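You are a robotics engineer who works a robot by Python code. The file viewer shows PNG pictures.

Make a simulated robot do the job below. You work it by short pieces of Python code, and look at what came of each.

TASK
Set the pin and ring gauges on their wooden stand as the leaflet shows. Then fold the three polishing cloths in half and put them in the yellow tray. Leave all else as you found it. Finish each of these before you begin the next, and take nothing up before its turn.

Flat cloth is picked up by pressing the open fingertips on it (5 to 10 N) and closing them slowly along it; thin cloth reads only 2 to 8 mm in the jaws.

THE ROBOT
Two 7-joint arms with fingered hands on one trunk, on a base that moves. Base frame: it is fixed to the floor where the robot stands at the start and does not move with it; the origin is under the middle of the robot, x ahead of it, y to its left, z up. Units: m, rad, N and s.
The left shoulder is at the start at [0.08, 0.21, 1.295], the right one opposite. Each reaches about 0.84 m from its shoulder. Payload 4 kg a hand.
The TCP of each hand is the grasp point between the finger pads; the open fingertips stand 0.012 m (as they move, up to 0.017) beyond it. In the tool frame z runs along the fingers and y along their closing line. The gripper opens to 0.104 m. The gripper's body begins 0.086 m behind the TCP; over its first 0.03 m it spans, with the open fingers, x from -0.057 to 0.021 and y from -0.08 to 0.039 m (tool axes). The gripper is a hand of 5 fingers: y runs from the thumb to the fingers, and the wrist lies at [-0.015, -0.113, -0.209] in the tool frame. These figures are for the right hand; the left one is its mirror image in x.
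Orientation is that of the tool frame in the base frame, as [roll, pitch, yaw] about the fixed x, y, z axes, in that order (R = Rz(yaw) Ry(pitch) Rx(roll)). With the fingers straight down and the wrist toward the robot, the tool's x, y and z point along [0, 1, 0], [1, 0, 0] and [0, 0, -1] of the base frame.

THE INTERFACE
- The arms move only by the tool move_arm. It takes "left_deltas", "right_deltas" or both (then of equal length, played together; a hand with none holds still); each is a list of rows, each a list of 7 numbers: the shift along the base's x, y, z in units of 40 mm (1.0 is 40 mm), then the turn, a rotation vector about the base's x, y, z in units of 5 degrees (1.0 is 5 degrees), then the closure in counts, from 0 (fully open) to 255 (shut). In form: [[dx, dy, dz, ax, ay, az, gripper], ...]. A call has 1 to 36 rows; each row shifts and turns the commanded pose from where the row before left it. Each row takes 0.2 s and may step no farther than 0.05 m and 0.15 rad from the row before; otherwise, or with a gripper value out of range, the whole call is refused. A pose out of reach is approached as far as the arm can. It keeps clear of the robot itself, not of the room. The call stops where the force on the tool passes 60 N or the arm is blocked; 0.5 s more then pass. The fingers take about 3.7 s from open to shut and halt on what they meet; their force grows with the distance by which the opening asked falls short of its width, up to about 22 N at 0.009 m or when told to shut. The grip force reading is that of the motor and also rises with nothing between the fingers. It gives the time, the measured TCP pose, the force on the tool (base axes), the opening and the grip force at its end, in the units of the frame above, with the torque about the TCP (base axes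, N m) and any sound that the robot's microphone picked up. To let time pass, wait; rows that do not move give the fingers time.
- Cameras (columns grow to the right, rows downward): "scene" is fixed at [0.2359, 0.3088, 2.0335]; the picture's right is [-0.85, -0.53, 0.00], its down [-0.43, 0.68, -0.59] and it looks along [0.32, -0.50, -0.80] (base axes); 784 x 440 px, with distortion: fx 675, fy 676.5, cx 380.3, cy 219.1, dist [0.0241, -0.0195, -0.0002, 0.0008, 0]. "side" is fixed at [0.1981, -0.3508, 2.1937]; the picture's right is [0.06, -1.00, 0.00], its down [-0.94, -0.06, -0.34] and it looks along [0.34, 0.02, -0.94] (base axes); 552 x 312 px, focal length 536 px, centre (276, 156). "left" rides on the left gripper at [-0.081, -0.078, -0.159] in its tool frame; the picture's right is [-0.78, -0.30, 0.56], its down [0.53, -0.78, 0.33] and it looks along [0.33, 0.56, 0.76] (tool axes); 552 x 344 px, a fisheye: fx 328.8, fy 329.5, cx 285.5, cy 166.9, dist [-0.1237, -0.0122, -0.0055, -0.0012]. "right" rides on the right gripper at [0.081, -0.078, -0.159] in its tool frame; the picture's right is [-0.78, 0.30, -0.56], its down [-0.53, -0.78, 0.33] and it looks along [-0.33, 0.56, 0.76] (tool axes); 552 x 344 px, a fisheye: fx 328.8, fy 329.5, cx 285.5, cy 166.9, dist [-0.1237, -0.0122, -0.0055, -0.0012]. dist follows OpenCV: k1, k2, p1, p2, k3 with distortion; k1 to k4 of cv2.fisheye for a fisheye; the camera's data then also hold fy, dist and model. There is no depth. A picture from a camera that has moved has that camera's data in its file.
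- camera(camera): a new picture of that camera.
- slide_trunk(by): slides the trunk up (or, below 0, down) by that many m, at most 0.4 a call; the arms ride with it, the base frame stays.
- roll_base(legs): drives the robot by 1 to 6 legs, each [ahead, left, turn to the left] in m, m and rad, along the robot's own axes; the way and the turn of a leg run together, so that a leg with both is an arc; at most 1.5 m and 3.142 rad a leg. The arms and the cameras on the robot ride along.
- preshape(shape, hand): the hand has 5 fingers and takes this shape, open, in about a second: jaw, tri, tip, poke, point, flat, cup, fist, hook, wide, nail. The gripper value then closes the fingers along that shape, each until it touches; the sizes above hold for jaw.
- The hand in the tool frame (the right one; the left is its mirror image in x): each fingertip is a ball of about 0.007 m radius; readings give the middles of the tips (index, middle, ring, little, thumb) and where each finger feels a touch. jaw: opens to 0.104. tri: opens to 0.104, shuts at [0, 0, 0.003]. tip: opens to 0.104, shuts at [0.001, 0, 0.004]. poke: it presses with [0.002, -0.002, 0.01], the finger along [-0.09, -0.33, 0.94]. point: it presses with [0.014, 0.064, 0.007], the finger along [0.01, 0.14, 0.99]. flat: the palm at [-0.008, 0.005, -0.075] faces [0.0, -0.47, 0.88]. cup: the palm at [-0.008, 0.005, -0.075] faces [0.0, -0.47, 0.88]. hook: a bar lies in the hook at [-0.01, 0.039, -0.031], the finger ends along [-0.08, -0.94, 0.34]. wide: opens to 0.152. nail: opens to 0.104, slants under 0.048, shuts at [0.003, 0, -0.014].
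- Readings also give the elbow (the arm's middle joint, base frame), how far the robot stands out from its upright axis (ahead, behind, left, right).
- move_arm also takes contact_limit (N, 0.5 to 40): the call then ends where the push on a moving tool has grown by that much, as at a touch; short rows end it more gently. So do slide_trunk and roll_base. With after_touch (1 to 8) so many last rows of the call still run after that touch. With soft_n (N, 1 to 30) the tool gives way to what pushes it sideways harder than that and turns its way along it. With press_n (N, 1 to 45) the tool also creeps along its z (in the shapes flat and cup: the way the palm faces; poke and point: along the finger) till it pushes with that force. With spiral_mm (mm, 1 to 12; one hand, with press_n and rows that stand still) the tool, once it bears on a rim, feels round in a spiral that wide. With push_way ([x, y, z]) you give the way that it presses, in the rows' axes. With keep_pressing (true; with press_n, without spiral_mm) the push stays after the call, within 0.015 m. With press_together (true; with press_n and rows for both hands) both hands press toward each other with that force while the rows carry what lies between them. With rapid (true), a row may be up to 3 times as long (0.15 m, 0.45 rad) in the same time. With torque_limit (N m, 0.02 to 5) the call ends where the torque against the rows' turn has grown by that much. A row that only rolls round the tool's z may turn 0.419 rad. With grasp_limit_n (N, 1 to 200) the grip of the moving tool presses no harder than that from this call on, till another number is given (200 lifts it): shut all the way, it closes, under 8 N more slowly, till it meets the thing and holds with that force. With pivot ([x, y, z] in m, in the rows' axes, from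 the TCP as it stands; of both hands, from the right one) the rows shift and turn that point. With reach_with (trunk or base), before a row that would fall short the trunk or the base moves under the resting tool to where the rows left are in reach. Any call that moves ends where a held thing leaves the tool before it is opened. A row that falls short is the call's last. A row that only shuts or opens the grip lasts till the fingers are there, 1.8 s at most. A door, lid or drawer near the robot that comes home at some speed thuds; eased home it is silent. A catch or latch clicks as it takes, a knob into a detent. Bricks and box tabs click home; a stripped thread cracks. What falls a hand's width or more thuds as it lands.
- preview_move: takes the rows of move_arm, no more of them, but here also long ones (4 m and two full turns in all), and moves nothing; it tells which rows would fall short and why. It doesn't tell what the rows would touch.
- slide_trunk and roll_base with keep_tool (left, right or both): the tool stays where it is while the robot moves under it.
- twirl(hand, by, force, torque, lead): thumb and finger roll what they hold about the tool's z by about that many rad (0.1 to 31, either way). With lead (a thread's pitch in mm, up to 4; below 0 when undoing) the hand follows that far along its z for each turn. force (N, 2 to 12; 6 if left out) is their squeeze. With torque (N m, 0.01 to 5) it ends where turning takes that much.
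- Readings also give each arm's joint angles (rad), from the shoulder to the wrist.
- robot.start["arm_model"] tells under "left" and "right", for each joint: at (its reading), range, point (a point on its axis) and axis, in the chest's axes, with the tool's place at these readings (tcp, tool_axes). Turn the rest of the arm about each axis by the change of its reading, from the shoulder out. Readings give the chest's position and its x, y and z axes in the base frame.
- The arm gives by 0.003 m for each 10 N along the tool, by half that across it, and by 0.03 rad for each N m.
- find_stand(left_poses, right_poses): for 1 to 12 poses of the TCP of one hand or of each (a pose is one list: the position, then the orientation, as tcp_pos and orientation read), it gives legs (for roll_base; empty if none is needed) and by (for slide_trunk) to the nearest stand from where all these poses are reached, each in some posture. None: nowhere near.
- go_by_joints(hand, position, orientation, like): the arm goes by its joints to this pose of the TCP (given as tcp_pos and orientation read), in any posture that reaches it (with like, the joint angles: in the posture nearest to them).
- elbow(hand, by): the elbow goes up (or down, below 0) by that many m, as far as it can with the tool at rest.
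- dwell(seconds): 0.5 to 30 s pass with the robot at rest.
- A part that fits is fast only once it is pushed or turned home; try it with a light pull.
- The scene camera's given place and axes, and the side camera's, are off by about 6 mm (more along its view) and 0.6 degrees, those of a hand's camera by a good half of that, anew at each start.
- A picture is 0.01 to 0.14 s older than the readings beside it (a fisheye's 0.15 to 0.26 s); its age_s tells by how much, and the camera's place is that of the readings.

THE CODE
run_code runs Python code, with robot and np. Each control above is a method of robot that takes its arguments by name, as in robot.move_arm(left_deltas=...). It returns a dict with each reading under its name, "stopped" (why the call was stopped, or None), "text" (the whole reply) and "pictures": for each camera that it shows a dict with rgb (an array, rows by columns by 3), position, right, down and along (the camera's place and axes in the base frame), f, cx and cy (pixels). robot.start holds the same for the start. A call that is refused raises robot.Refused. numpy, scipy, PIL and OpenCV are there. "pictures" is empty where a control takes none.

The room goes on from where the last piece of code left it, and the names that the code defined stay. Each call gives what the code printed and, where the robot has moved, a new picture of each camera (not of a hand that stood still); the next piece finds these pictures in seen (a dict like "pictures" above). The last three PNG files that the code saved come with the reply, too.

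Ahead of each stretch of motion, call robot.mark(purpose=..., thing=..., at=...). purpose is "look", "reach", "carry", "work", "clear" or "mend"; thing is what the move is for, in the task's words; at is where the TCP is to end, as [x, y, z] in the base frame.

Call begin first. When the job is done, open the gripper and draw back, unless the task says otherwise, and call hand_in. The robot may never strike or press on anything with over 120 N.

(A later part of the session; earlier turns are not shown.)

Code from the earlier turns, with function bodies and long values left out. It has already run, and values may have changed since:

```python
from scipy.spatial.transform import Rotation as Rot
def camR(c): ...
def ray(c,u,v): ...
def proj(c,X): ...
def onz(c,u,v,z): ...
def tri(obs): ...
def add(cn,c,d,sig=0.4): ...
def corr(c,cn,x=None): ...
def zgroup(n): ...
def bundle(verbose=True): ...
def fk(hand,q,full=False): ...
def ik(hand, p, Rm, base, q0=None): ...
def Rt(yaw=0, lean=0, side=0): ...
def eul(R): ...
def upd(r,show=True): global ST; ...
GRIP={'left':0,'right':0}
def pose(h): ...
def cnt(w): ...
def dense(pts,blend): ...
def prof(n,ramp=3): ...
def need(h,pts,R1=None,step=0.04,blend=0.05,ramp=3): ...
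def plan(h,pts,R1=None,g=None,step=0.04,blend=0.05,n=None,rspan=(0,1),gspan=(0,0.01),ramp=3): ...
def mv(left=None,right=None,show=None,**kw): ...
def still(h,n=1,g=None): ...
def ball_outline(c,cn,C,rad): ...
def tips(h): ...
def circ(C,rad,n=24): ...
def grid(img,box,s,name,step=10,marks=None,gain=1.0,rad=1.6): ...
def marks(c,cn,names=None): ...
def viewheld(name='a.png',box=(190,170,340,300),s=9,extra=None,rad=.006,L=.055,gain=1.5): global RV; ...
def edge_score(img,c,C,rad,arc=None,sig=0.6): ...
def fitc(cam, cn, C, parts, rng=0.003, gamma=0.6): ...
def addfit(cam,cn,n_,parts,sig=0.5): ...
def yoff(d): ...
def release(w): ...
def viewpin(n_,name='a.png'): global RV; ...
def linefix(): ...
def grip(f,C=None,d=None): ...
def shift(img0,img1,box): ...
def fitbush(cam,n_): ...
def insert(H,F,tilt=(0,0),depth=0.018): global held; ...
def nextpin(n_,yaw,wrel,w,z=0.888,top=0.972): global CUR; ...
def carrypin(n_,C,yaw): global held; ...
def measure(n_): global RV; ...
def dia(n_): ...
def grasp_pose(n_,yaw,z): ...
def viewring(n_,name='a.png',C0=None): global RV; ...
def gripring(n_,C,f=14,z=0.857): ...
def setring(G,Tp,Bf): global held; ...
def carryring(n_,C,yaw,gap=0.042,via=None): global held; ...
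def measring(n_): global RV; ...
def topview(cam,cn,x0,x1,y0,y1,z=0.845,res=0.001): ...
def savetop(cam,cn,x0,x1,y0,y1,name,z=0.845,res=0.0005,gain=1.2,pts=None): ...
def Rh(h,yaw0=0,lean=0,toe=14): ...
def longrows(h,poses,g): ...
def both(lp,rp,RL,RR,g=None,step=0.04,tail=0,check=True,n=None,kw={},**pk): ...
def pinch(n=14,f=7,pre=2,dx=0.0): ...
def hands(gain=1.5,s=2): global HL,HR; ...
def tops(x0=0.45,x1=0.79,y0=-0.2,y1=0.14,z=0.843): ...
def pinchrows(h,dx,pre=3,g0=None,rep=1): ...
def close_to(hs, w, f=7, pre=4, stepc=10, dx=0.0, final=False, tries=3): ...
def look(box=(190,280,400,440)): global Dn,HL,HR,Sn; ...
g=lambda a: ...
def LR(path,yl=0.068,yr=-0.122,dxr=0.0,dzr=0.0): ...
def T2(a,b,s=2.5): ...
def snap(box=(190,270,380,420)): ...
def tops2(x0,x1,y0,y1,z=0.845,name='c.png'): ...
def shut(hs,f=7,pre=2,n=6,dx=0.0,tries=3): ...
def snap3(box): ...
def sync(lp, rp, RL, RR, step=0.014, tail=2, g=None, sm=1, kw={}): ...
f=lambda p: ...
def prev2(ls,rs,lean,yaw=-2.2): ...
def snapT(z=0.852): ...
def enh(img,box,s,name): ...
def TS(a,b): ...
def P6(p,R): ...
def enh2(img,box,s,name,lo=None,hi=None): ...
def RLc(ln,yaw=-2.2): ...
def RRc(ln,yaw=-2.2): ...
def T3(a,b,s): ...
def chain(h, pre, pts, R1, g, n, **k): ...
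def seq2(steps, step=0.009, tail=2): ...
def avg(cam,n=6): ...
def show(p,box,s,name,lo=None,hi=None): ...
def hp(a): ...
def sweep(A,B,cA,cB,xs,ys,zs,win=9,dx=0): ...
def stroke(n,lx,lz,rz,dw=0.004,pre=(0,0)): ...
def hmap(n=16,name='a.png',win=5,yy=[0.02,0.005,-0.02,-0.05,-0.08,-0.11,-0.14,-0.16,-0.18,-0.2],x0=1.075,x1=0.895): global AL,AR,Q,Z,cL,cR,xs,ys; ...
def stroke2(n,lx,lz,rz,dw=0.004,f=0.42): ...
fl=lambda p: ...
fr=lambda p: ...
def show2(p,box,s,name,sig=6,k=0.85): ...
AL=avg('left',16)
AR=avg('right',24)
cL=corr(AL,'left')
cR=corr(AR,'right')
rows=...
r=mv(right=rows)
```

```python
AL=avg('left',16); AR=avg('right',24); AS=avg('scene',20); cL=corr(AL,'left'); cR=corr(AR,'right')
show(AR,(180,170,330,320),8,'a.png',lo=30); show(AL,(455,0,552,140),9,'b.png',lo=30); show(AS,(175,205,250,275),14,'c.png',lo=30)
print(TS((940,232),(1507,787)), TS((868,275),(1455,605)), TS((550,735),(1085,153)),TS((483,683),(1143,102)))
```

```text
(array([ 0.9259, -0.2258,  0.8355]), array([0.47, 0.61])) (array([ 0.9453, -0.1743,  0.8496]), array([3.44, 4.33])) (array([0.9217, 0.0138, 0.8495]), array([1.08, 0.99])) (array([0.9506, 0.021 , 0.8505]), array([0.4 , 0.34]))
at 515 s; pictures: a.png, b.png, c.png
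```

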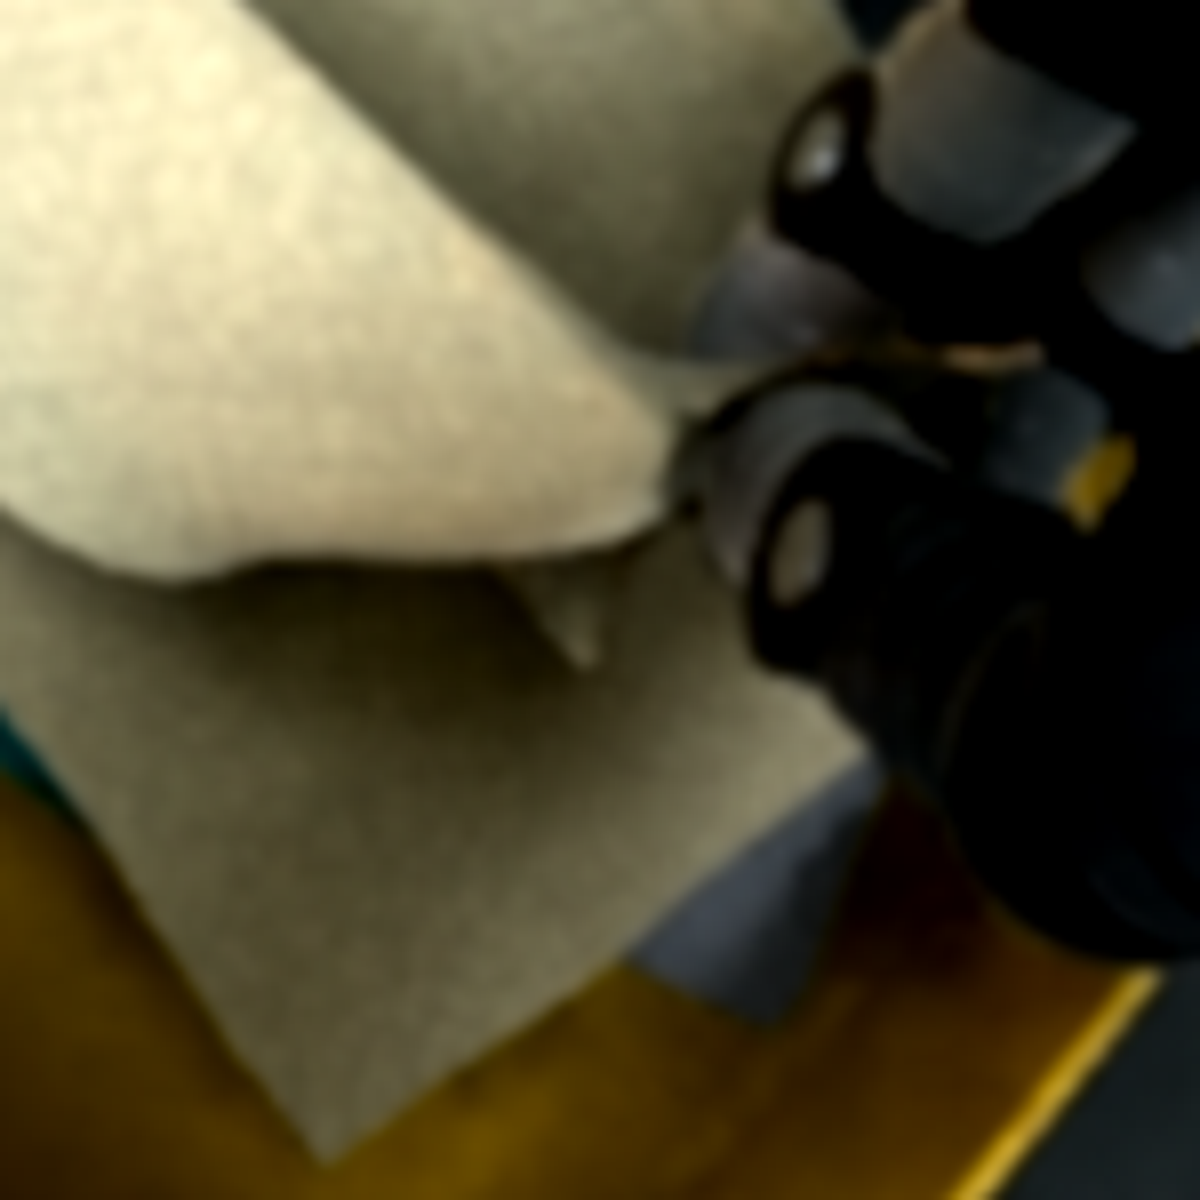

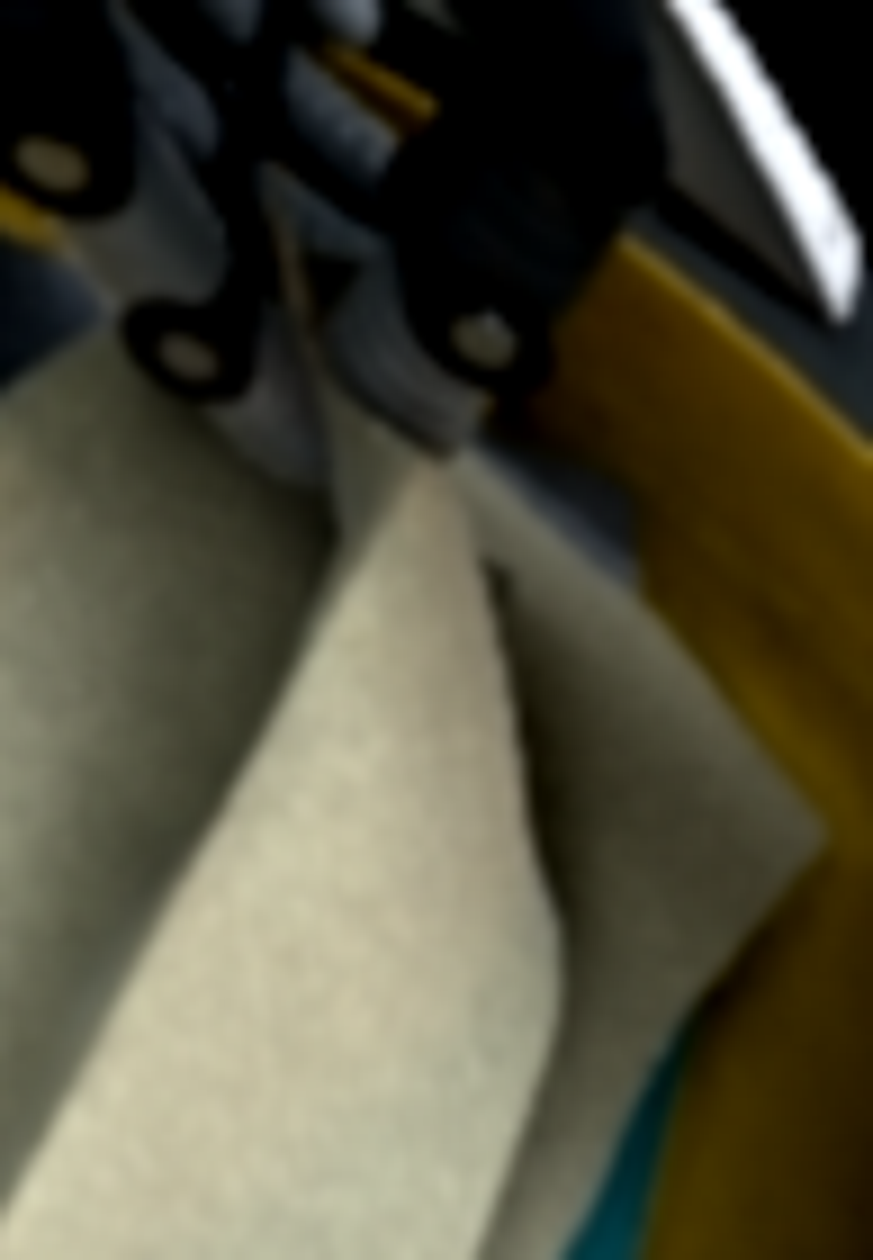

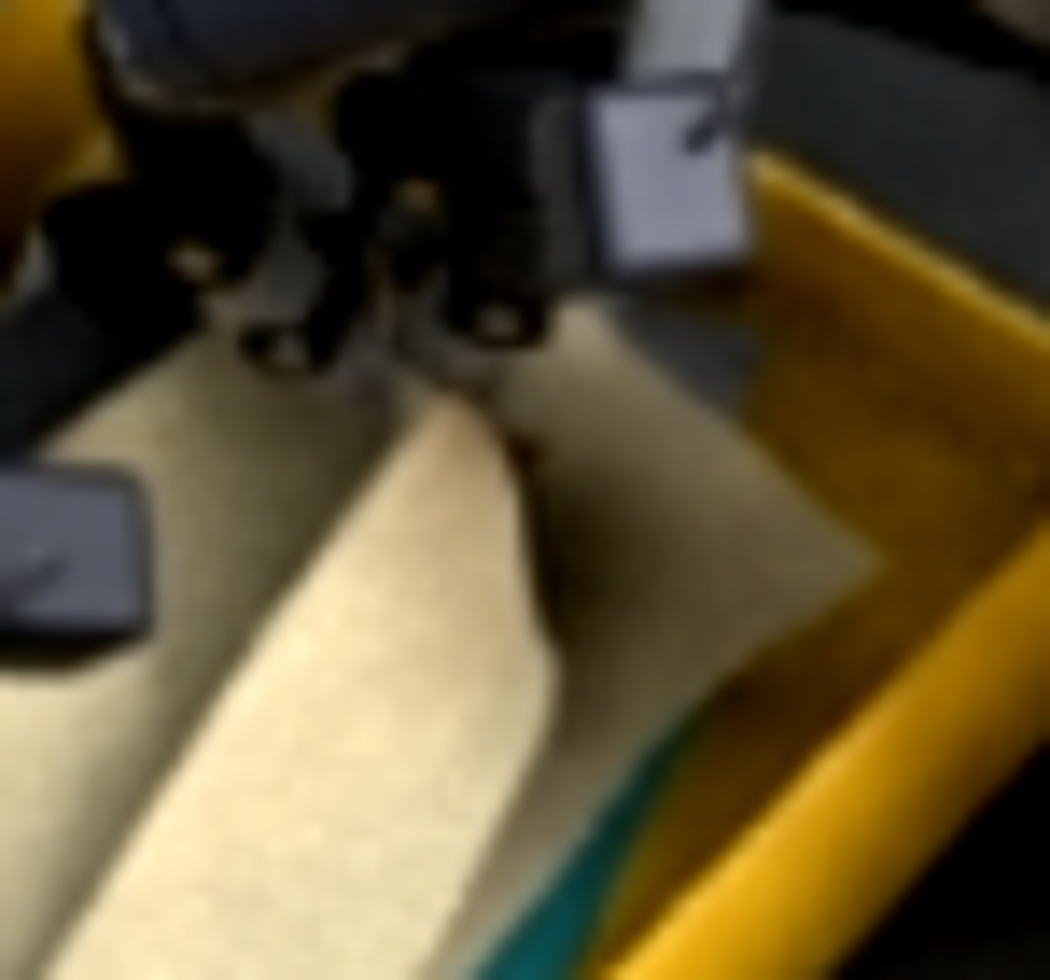

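```python
cS=corr(AS,'scene')
fr=lambda p:(180+(p[0]+.5)/8-.5,170+(p[1]+.5)/8-.5); fl=lambda p:(455+(p[0]+.5)/9-.5,(p[1]+.5)/9-.5); fs=lambda p:(175+(p[0]+.5)/14-.5,205+(p[1]+.5)/14-.5)
print('tip',tri([(cR,*fr((590,668))),(cL,*fl((505,570)))]), tri([(cR,*fr((590,668))),(cS,*fs((535,445)))]))
print('bend',tri([(cR,*fr((170,583))),(cL,*fl((563,950)))]), tri([(cR,*fr((170,583))),(cS,*fs((557,680)))]))
print('low corner',tri([(cR,*fr((325,1165))),(cL,*fl((830,828)))]), tri([(cR,*fr((325,1165))),(cS,*fs((882,562)))]))
print('crest end',tri([(cR,*fr((1045,352))),(cL,*fl((262,170)))]))
for z in (0.85,0.86,0.87,0.88): print(z,onz(cR,*fr((590,668)),z),onz(cR,*fr((490,565)),z))
```

```text
tip (array([ 0.9641, -0.2018,  0.8703]), array([0.22, 0.19])) (array([ 0.9677, -0.202 ,  0.867 ]), array([2.48, 0.85]))
bend (array([ 0.9443, -0.1747,  0.8559]), array([2.83, 2.22])) (array([ 0.9468, -0.1753,  0.8544]), array([0.33, 0.1 ]))
low corner (array([ 0.9237, -0.2239,  0.8415]), array([0.68, 0.52])) (array([ 0.9228, -0.2214,  0.8472]), array([0.83, 0.28]))
crest end (array([ 0.9856, -0.1983,  0.9152]), array([0.17, 0.14]))
0.85 [ 0.975  -0.2075  0.85  ] [ 0.9741 -0.1942  0.85  ]
0.86 [ 0.9697 -0.2047  0.86  ] [ 0.9689 -0.192   0.86  ]
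0.87 [ 0.9645 -0.2019  0.87  ] [ 0.9637 -0.1898  0.87  ]
0.88 [ 0.9592 -0.1991  0.88  ] [ 0.9584 -0.1877  0.88  ]
at 515 s; pictures: none, as the robot has not moved
```

```python
robot.mark(purpose='mend',thing='cream polishing cloth, lay the corner flat',at=[0.972,-0.198,0.862])
rows=plan('right',[[0.964,-0.1985,0.884],[0.962,-0.1985,0.875],[0.972,-0.1975,0.8625]],Rh('right',8,0),g=255,step=0.006,blend=0.004)+still('right',2,255)
t=robot.preview_move(right_deltas=rows)['text']; print(len(rows),t)
if t.startswith('every row'):
    r=mv(right=rows); print(tips('right')); snapT(0.853)
```

```text
12 every row is in reach
right fingertips at the last pose, as now bent (base frame): [[0.981, -0.186, 0.858], [0.983, -0.205, 0.861], [0.987, -0.22, 0.863], [0.995, -0.233, 0.876], [0.972, -0.194, 0.864]]
stopped: None | t 517.0
right [ 0.9719 -0.1973  0.863 ] [3.142 0.003 1.958] F [-1.1, -1.5, 3.3] T [0.12, 0.03, 0.14] w 0.0038 gf 21.6
   left_mean force : [-0.07, -0.99, -0.74]
   right_mean force : [-1.05, -1.6, 3.28]
   right joints allow a turn about the tool's z of : [0.873, -0.524]
   stops so far : 1, the hardest at 91 N
[[ 0.9802 -0.1862  0.8589]
 [ 0.9811 -0.2053  0.8602]
 [ 0.9862 -0.2212  0.863 ]
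 [ 0.9924 -0.2341  0.8756]
 [ 0.9713 -0.1939  0.864 ]]
at 517 s; pictures: scene, right, side, a.png, b.png, c.png
```

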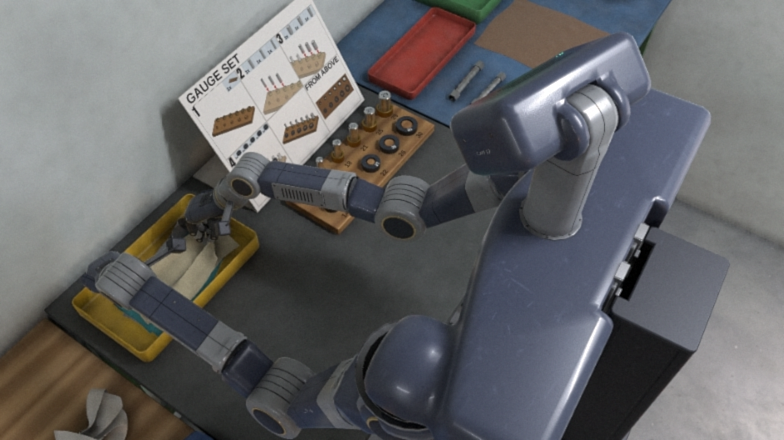

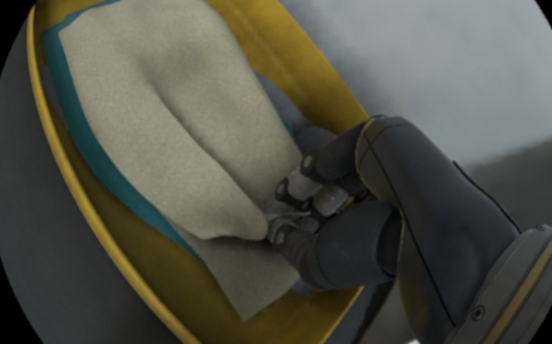

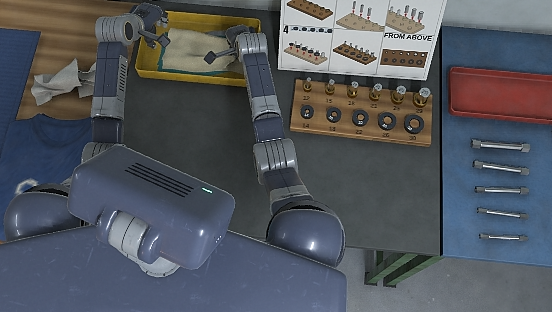

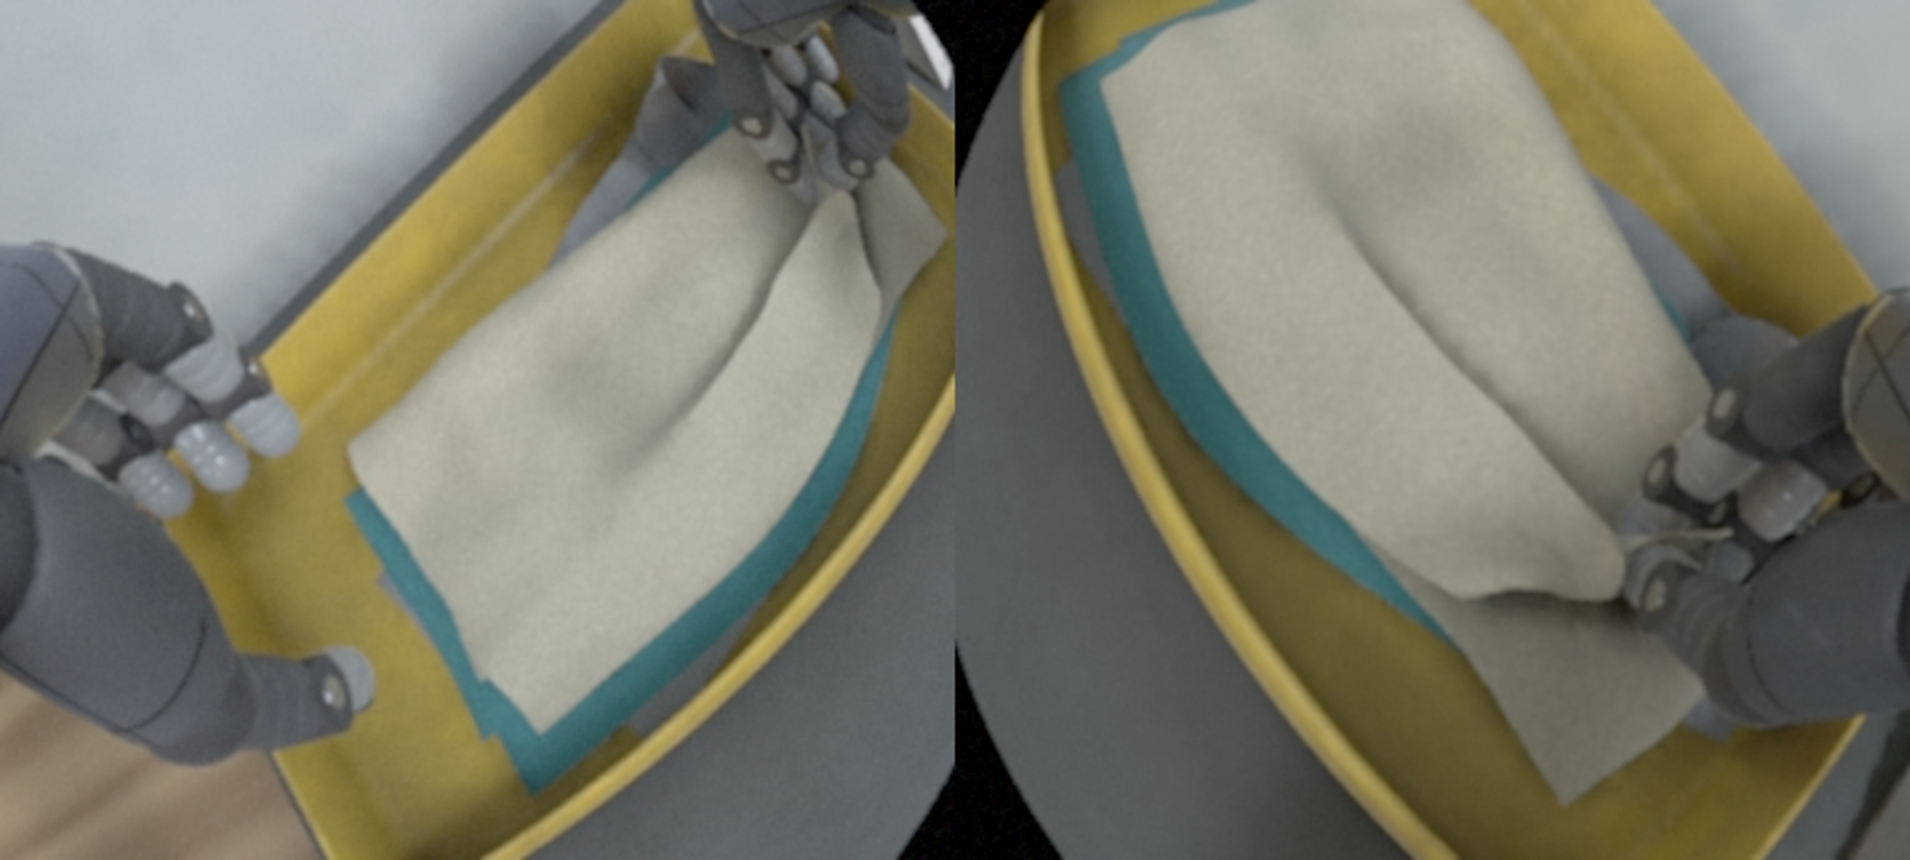

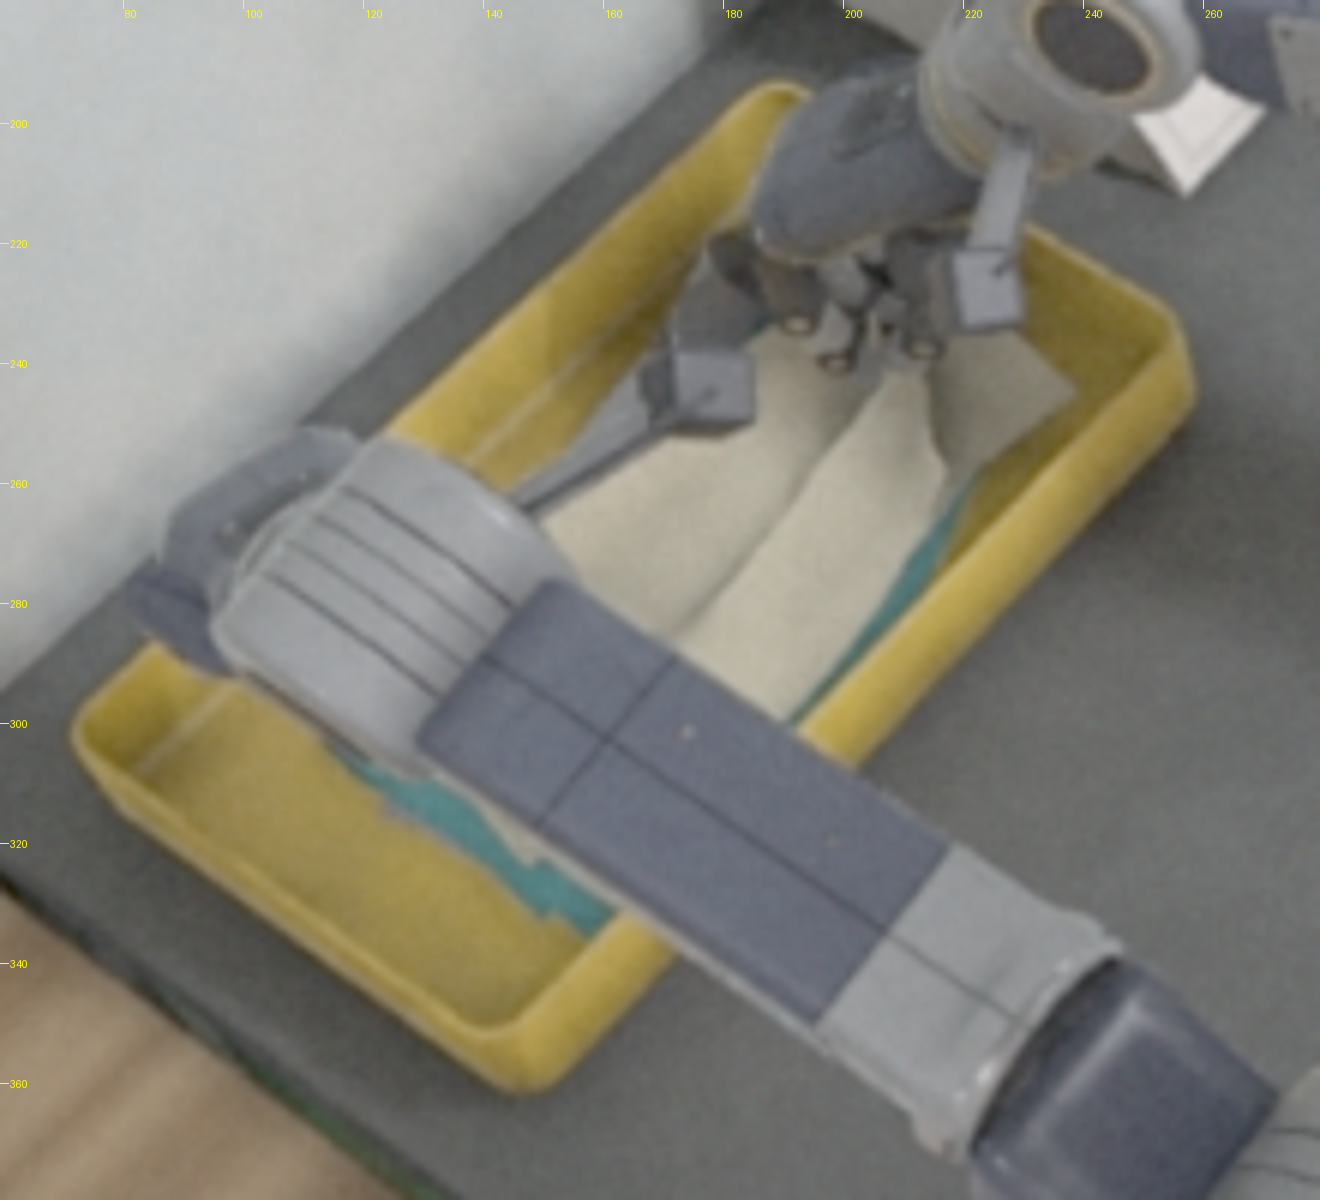

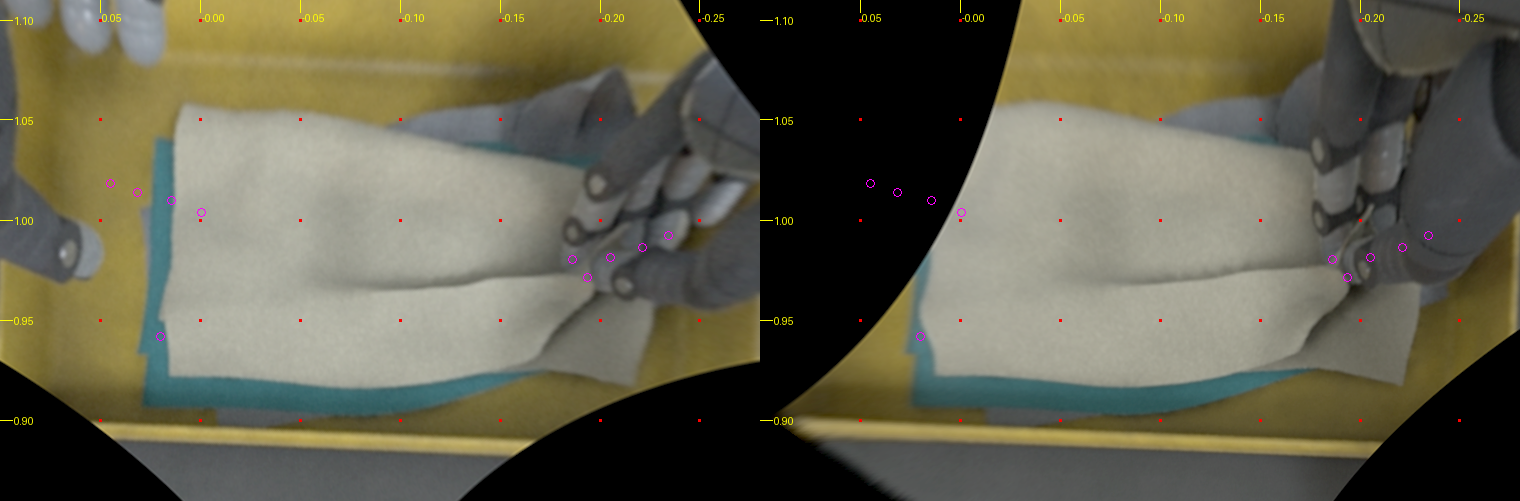

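```python
AL=avg('left',16); AR=avg('right',24); AS=avg('scene',20); cL=corr(AL,'left'); cR=corr(AR,'right'); cS=corr(AS,'scene')
show(AR,(180,170,330,330),8,'a.png',lo=10,hi=130); show(AL,(465,20,552,150),10,'b.png',lo=10,hi=160); show(AS,(185,215,250,275),16,'c.png',lo=10,hi=170)
```

```text
at 517 s; pictures: a.png, b.png, c.png
```

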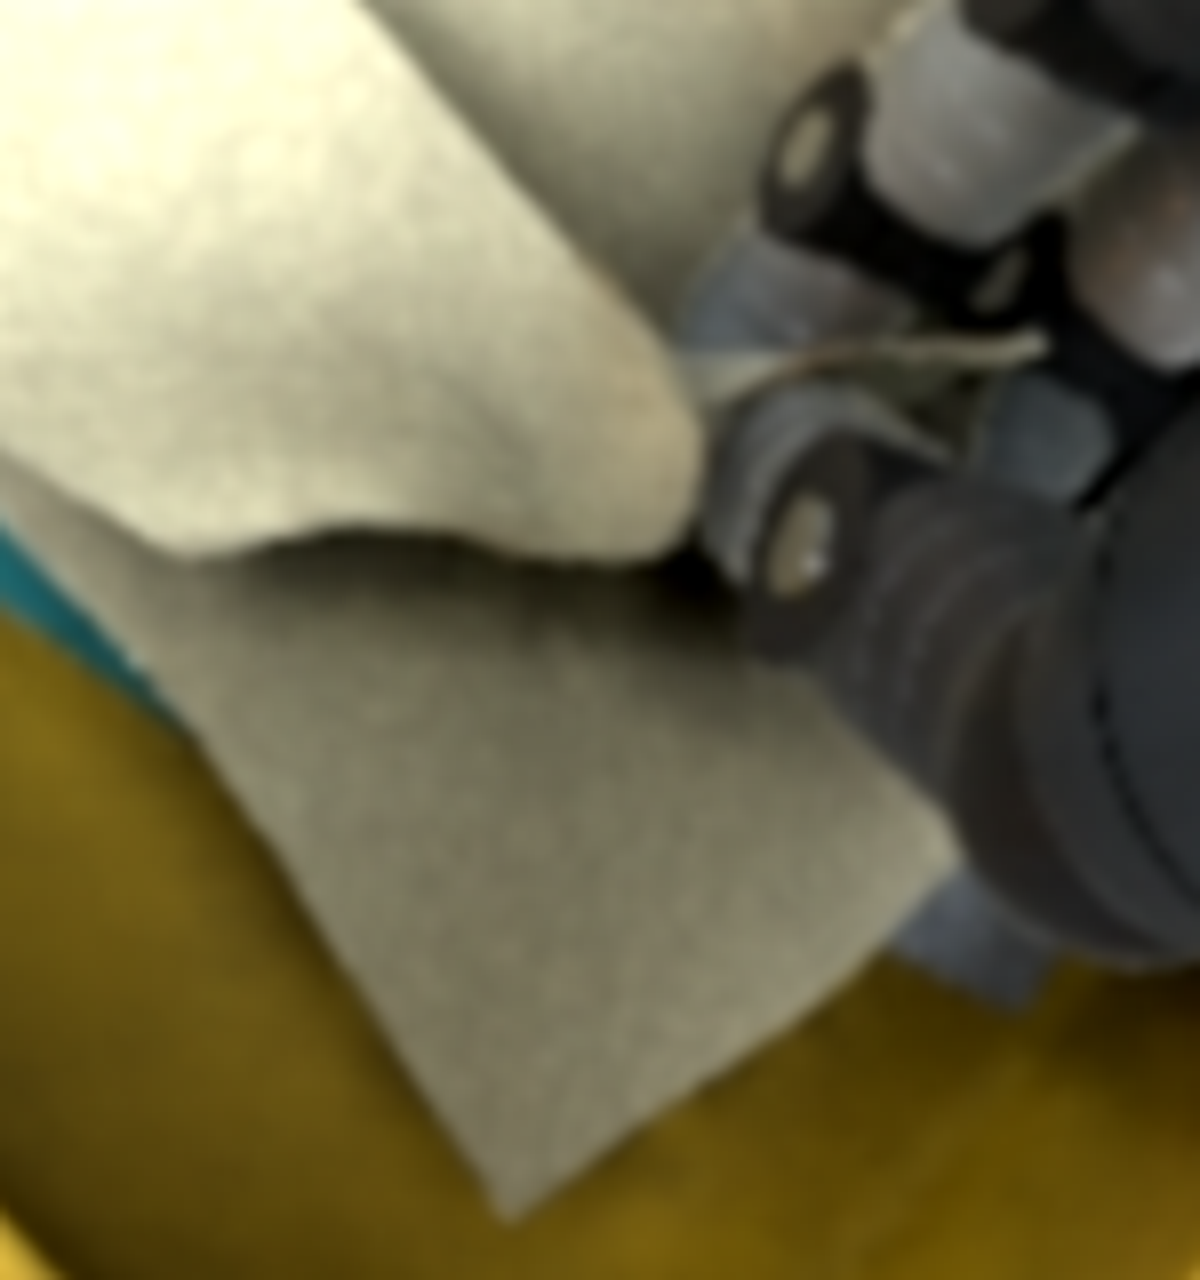

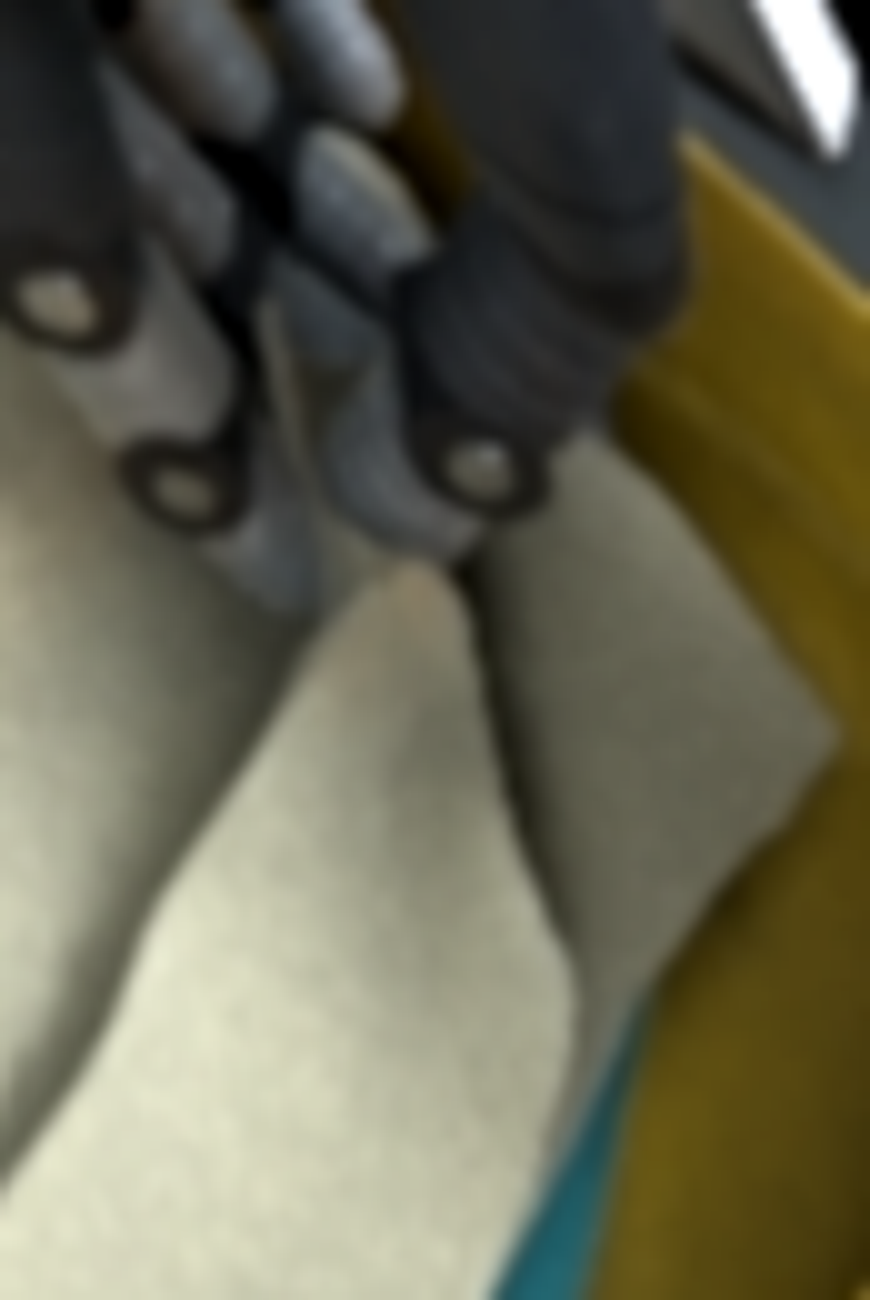

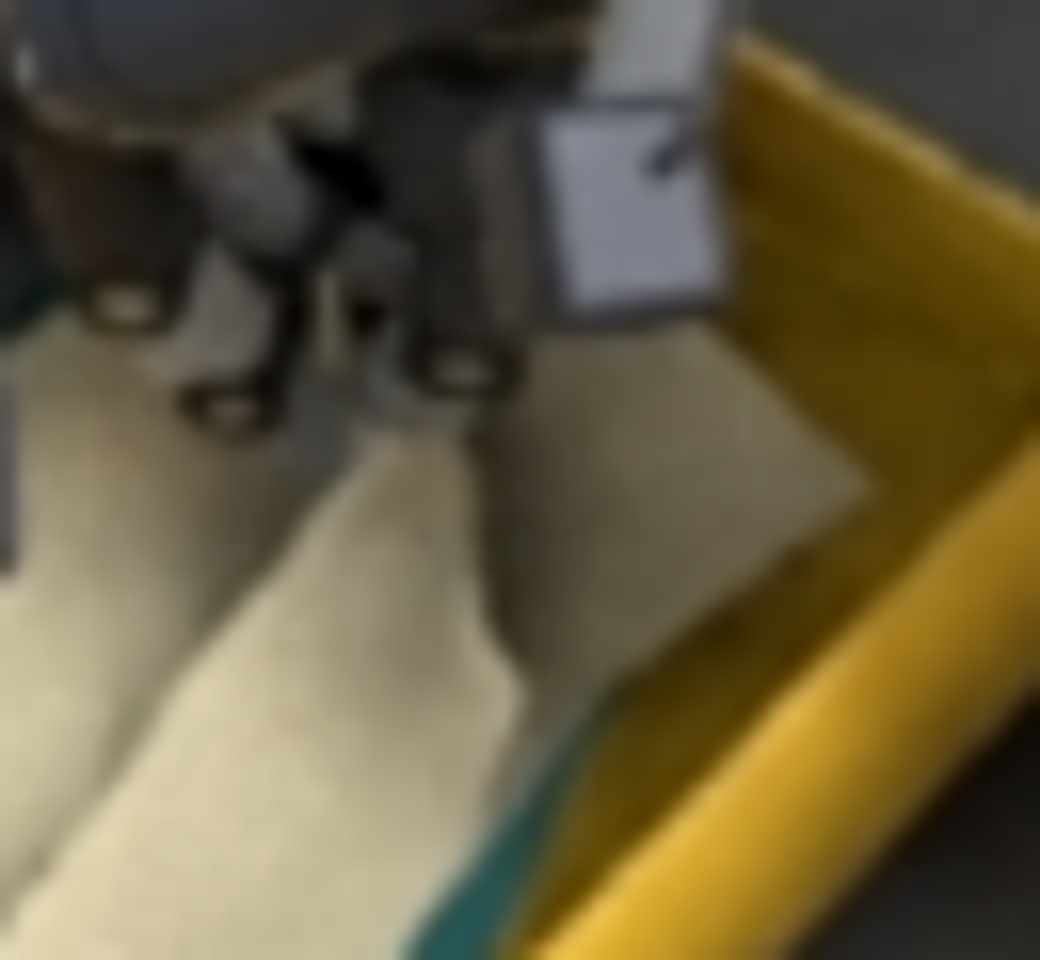

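```python
p,R=pose('right')
def pv(pos,R1,h='right'):
    p,R=pose(h)
    row=[[*((np.array(pos)-p)/0.04),*(Rot.from_matrix(R1@R.T).as_rotvec()/np.radians(5)),GRIP[h]]]
    return robot.preview_move(**{h+'_deltas':row})['text']
for ln in (-5,-10,-15,-20,-30):
    print(ln,pv([0.978,-0.197,0.893],Rh('right',8,ln)).split('\n')[0:3],'\n')
Dn=robot.camera(camera='side')['pictures']['side']
print(onz(Dn,330,249,0.843),onz(Dn,430,255,0.843))
for P in ([0.96,-0.212,0.85],[0.955,-0.205,0.85],[0.97,-0.218,0.85]):
    print(P,(proj(cR,P)[0]-[180,170])*8,(proj(cL,P)[0]-[465,20])*10)
```

```text
-5 ['every row is in reach', 'right fingertips at the last pose, as now bent (base frame): [[0.986, -0.186, 0.888], [0.988, -0.205, 0.89], [0.992, -0.22, 0.892], [1.001, -0.233, 0.904], [0.978, -0.194, 0.894]]'] 

-10 ['every row is in reach', 'right fingertips at the last pose, as now bent (base frame): [[0.986, -0.186, 0.887], [0.988, -0.205, 0.889], [0.992, -0.22, 0.891], [1.002, -0.233, 0.902], [0.978, -0.194, 0.894]]'] 

-15 ['right hand would fall short: row 1 (row 1: joint 4 at its end (1 is at the shoulder); short by 0.008 m and 0.07 rad; the last pose is in reach with the trunk moved by -0.1 m; with reach_with the robot looks for a place from which the rows are in reach)', 'right fingertips at the last pose, as now bent (base frame): [[0.986, -0.186, 0.886], [0.987, -0.205, 0.888], [0.992, -0.22, 0.89], [1.002, -0.233, 0.901], [0.978, -0.194, 0.894]]'] 

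-20 ['right hand would fall short: row 1 (row 1: joint 4 at its end (1 is at the shoulder); short by 0.014 m and 0.175 rad; no clear posture reaches the last pose from here; it does with the base 0.1 m ahead and 0.0 to the left; it does with the tool turned by [0.192, -0.489, -0.052] rad about the base axes; with reach_with the robot looks for a place from which the rows are in reach)', 'right fingertips at the last pose, as now bent (base frame): [[0.985, -0.186, 0.885], [0.987, -0.205, 0.888], [0.991, -0.22, 0.889], [1.003, -0.233, 0.899], [0.978, -0.194, 0.893]]'] 

-30 ['right hand would fall short: row 1 (row 1: joint 4 at its end (1 is at the shoulder); short by 0.019 m and 0.332 rad; no clear posture reaches the last pose from here; it does with the base 0.1 m ahead and 0.0 to the left and the trunk moved by -0.15; with reach_with the robot looks for a place from which the rows are in reach)', 'right fingertips at the last pose, as now bent (base frame): [[0.984, -0.186, 0.884], [0.986, -0.205, 0.887], [0.991, -0.221, 0.887], [1.004, -0.233, 0.896], [0.979, -0.194, 0.893]]'] 

[ 0.4479 -0.472   0.843 ] [ 0.4482 -0.7234  0.843 ]
[0.96, -0.212, 0.85] [744.6109 765.5322] [534.4192 522.5674]
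[0.955, -0.205, 0.85] [650.3957 743.7919] [546.5174 594.2786]
[0.97, -0.218, 0.85] [862.4148 735.638 ] [482.9534 433.2769]
at 517 s; pictures: scene, side
```

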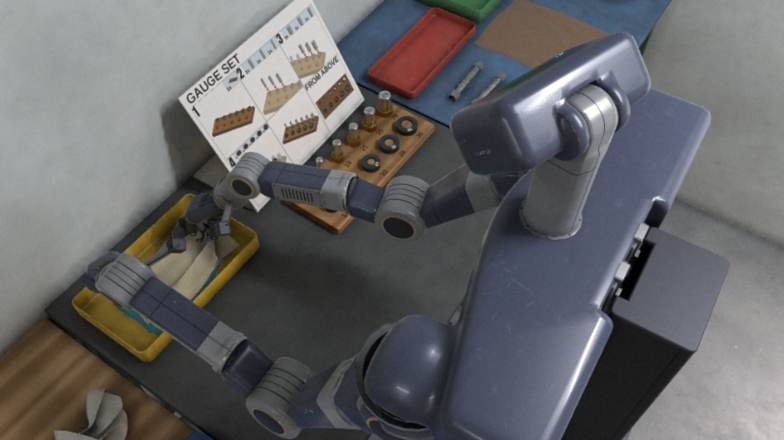

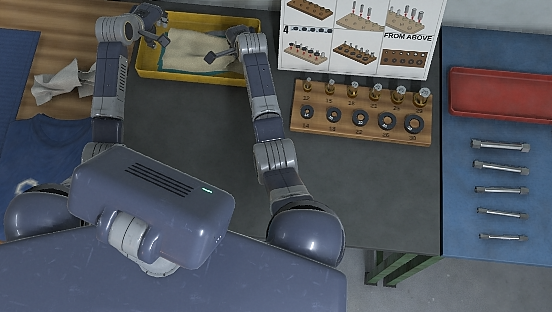

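```python
robot.mark(purpose='mend',thing='cream polishing cloth, free the corner',at=[0.984,-0.195,0.902])
print(pv([0.984,-0.195,0.902],Rh('right',8,-9)).split('\n')[0])
rows=plan('right',[[0.977,-0.1965,0.88],[0.984,-0.195,0.902]],Rh('right',8,-9),g=255,step=0.008,blend=0.004)+still('right',2,255)
t=robot.preview_move(right_deltas=rows)['text']; print(len(rows),t)
if t.startswith('every row'):
    r=mv(right=rows); print(tips('right')); snapT(0.853)
```

```text
every row is in reach
10 every row is in reach
right fingertips at the last pose, as now bent (base frame): [[0.992, -0.184, 0.896], [0.994, -0.203, 0.898], [0.998, -0.218, 0.9], [1.007, -0.231, 0.912], [0.984, -0.192, 0.903]]
stopped: None | t 519.9
right [ 0.9847 -0.1947  0.9012] [-2.995 -0.041  1.949] F [-1.1, -1.0, 1.4] T [0.29, -0.05, 0.12] w 0.0038 gf 21.9
   left_mean force : [-0.06, -0.92, -0.74]
   right_mean force : [-0.88, -0.88, 1.06]
   right joints allow a turn about the tool's z of : [0.524, 0.0]
   stops so far : 1, the hardest at 91 N
[[ 0.9932 -0.1838  0.895 ]
 [ 0.9933 -0.2028  0.8972]
 [ 0.9987 -0.2187  0.8994]
 [ 1.0067 -0.2315  0.9111]
 [ 0.9842 -0.1913  0.9022]]
at 520 s; pictures: scene, right, side, a.png, b.png, c.png
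```

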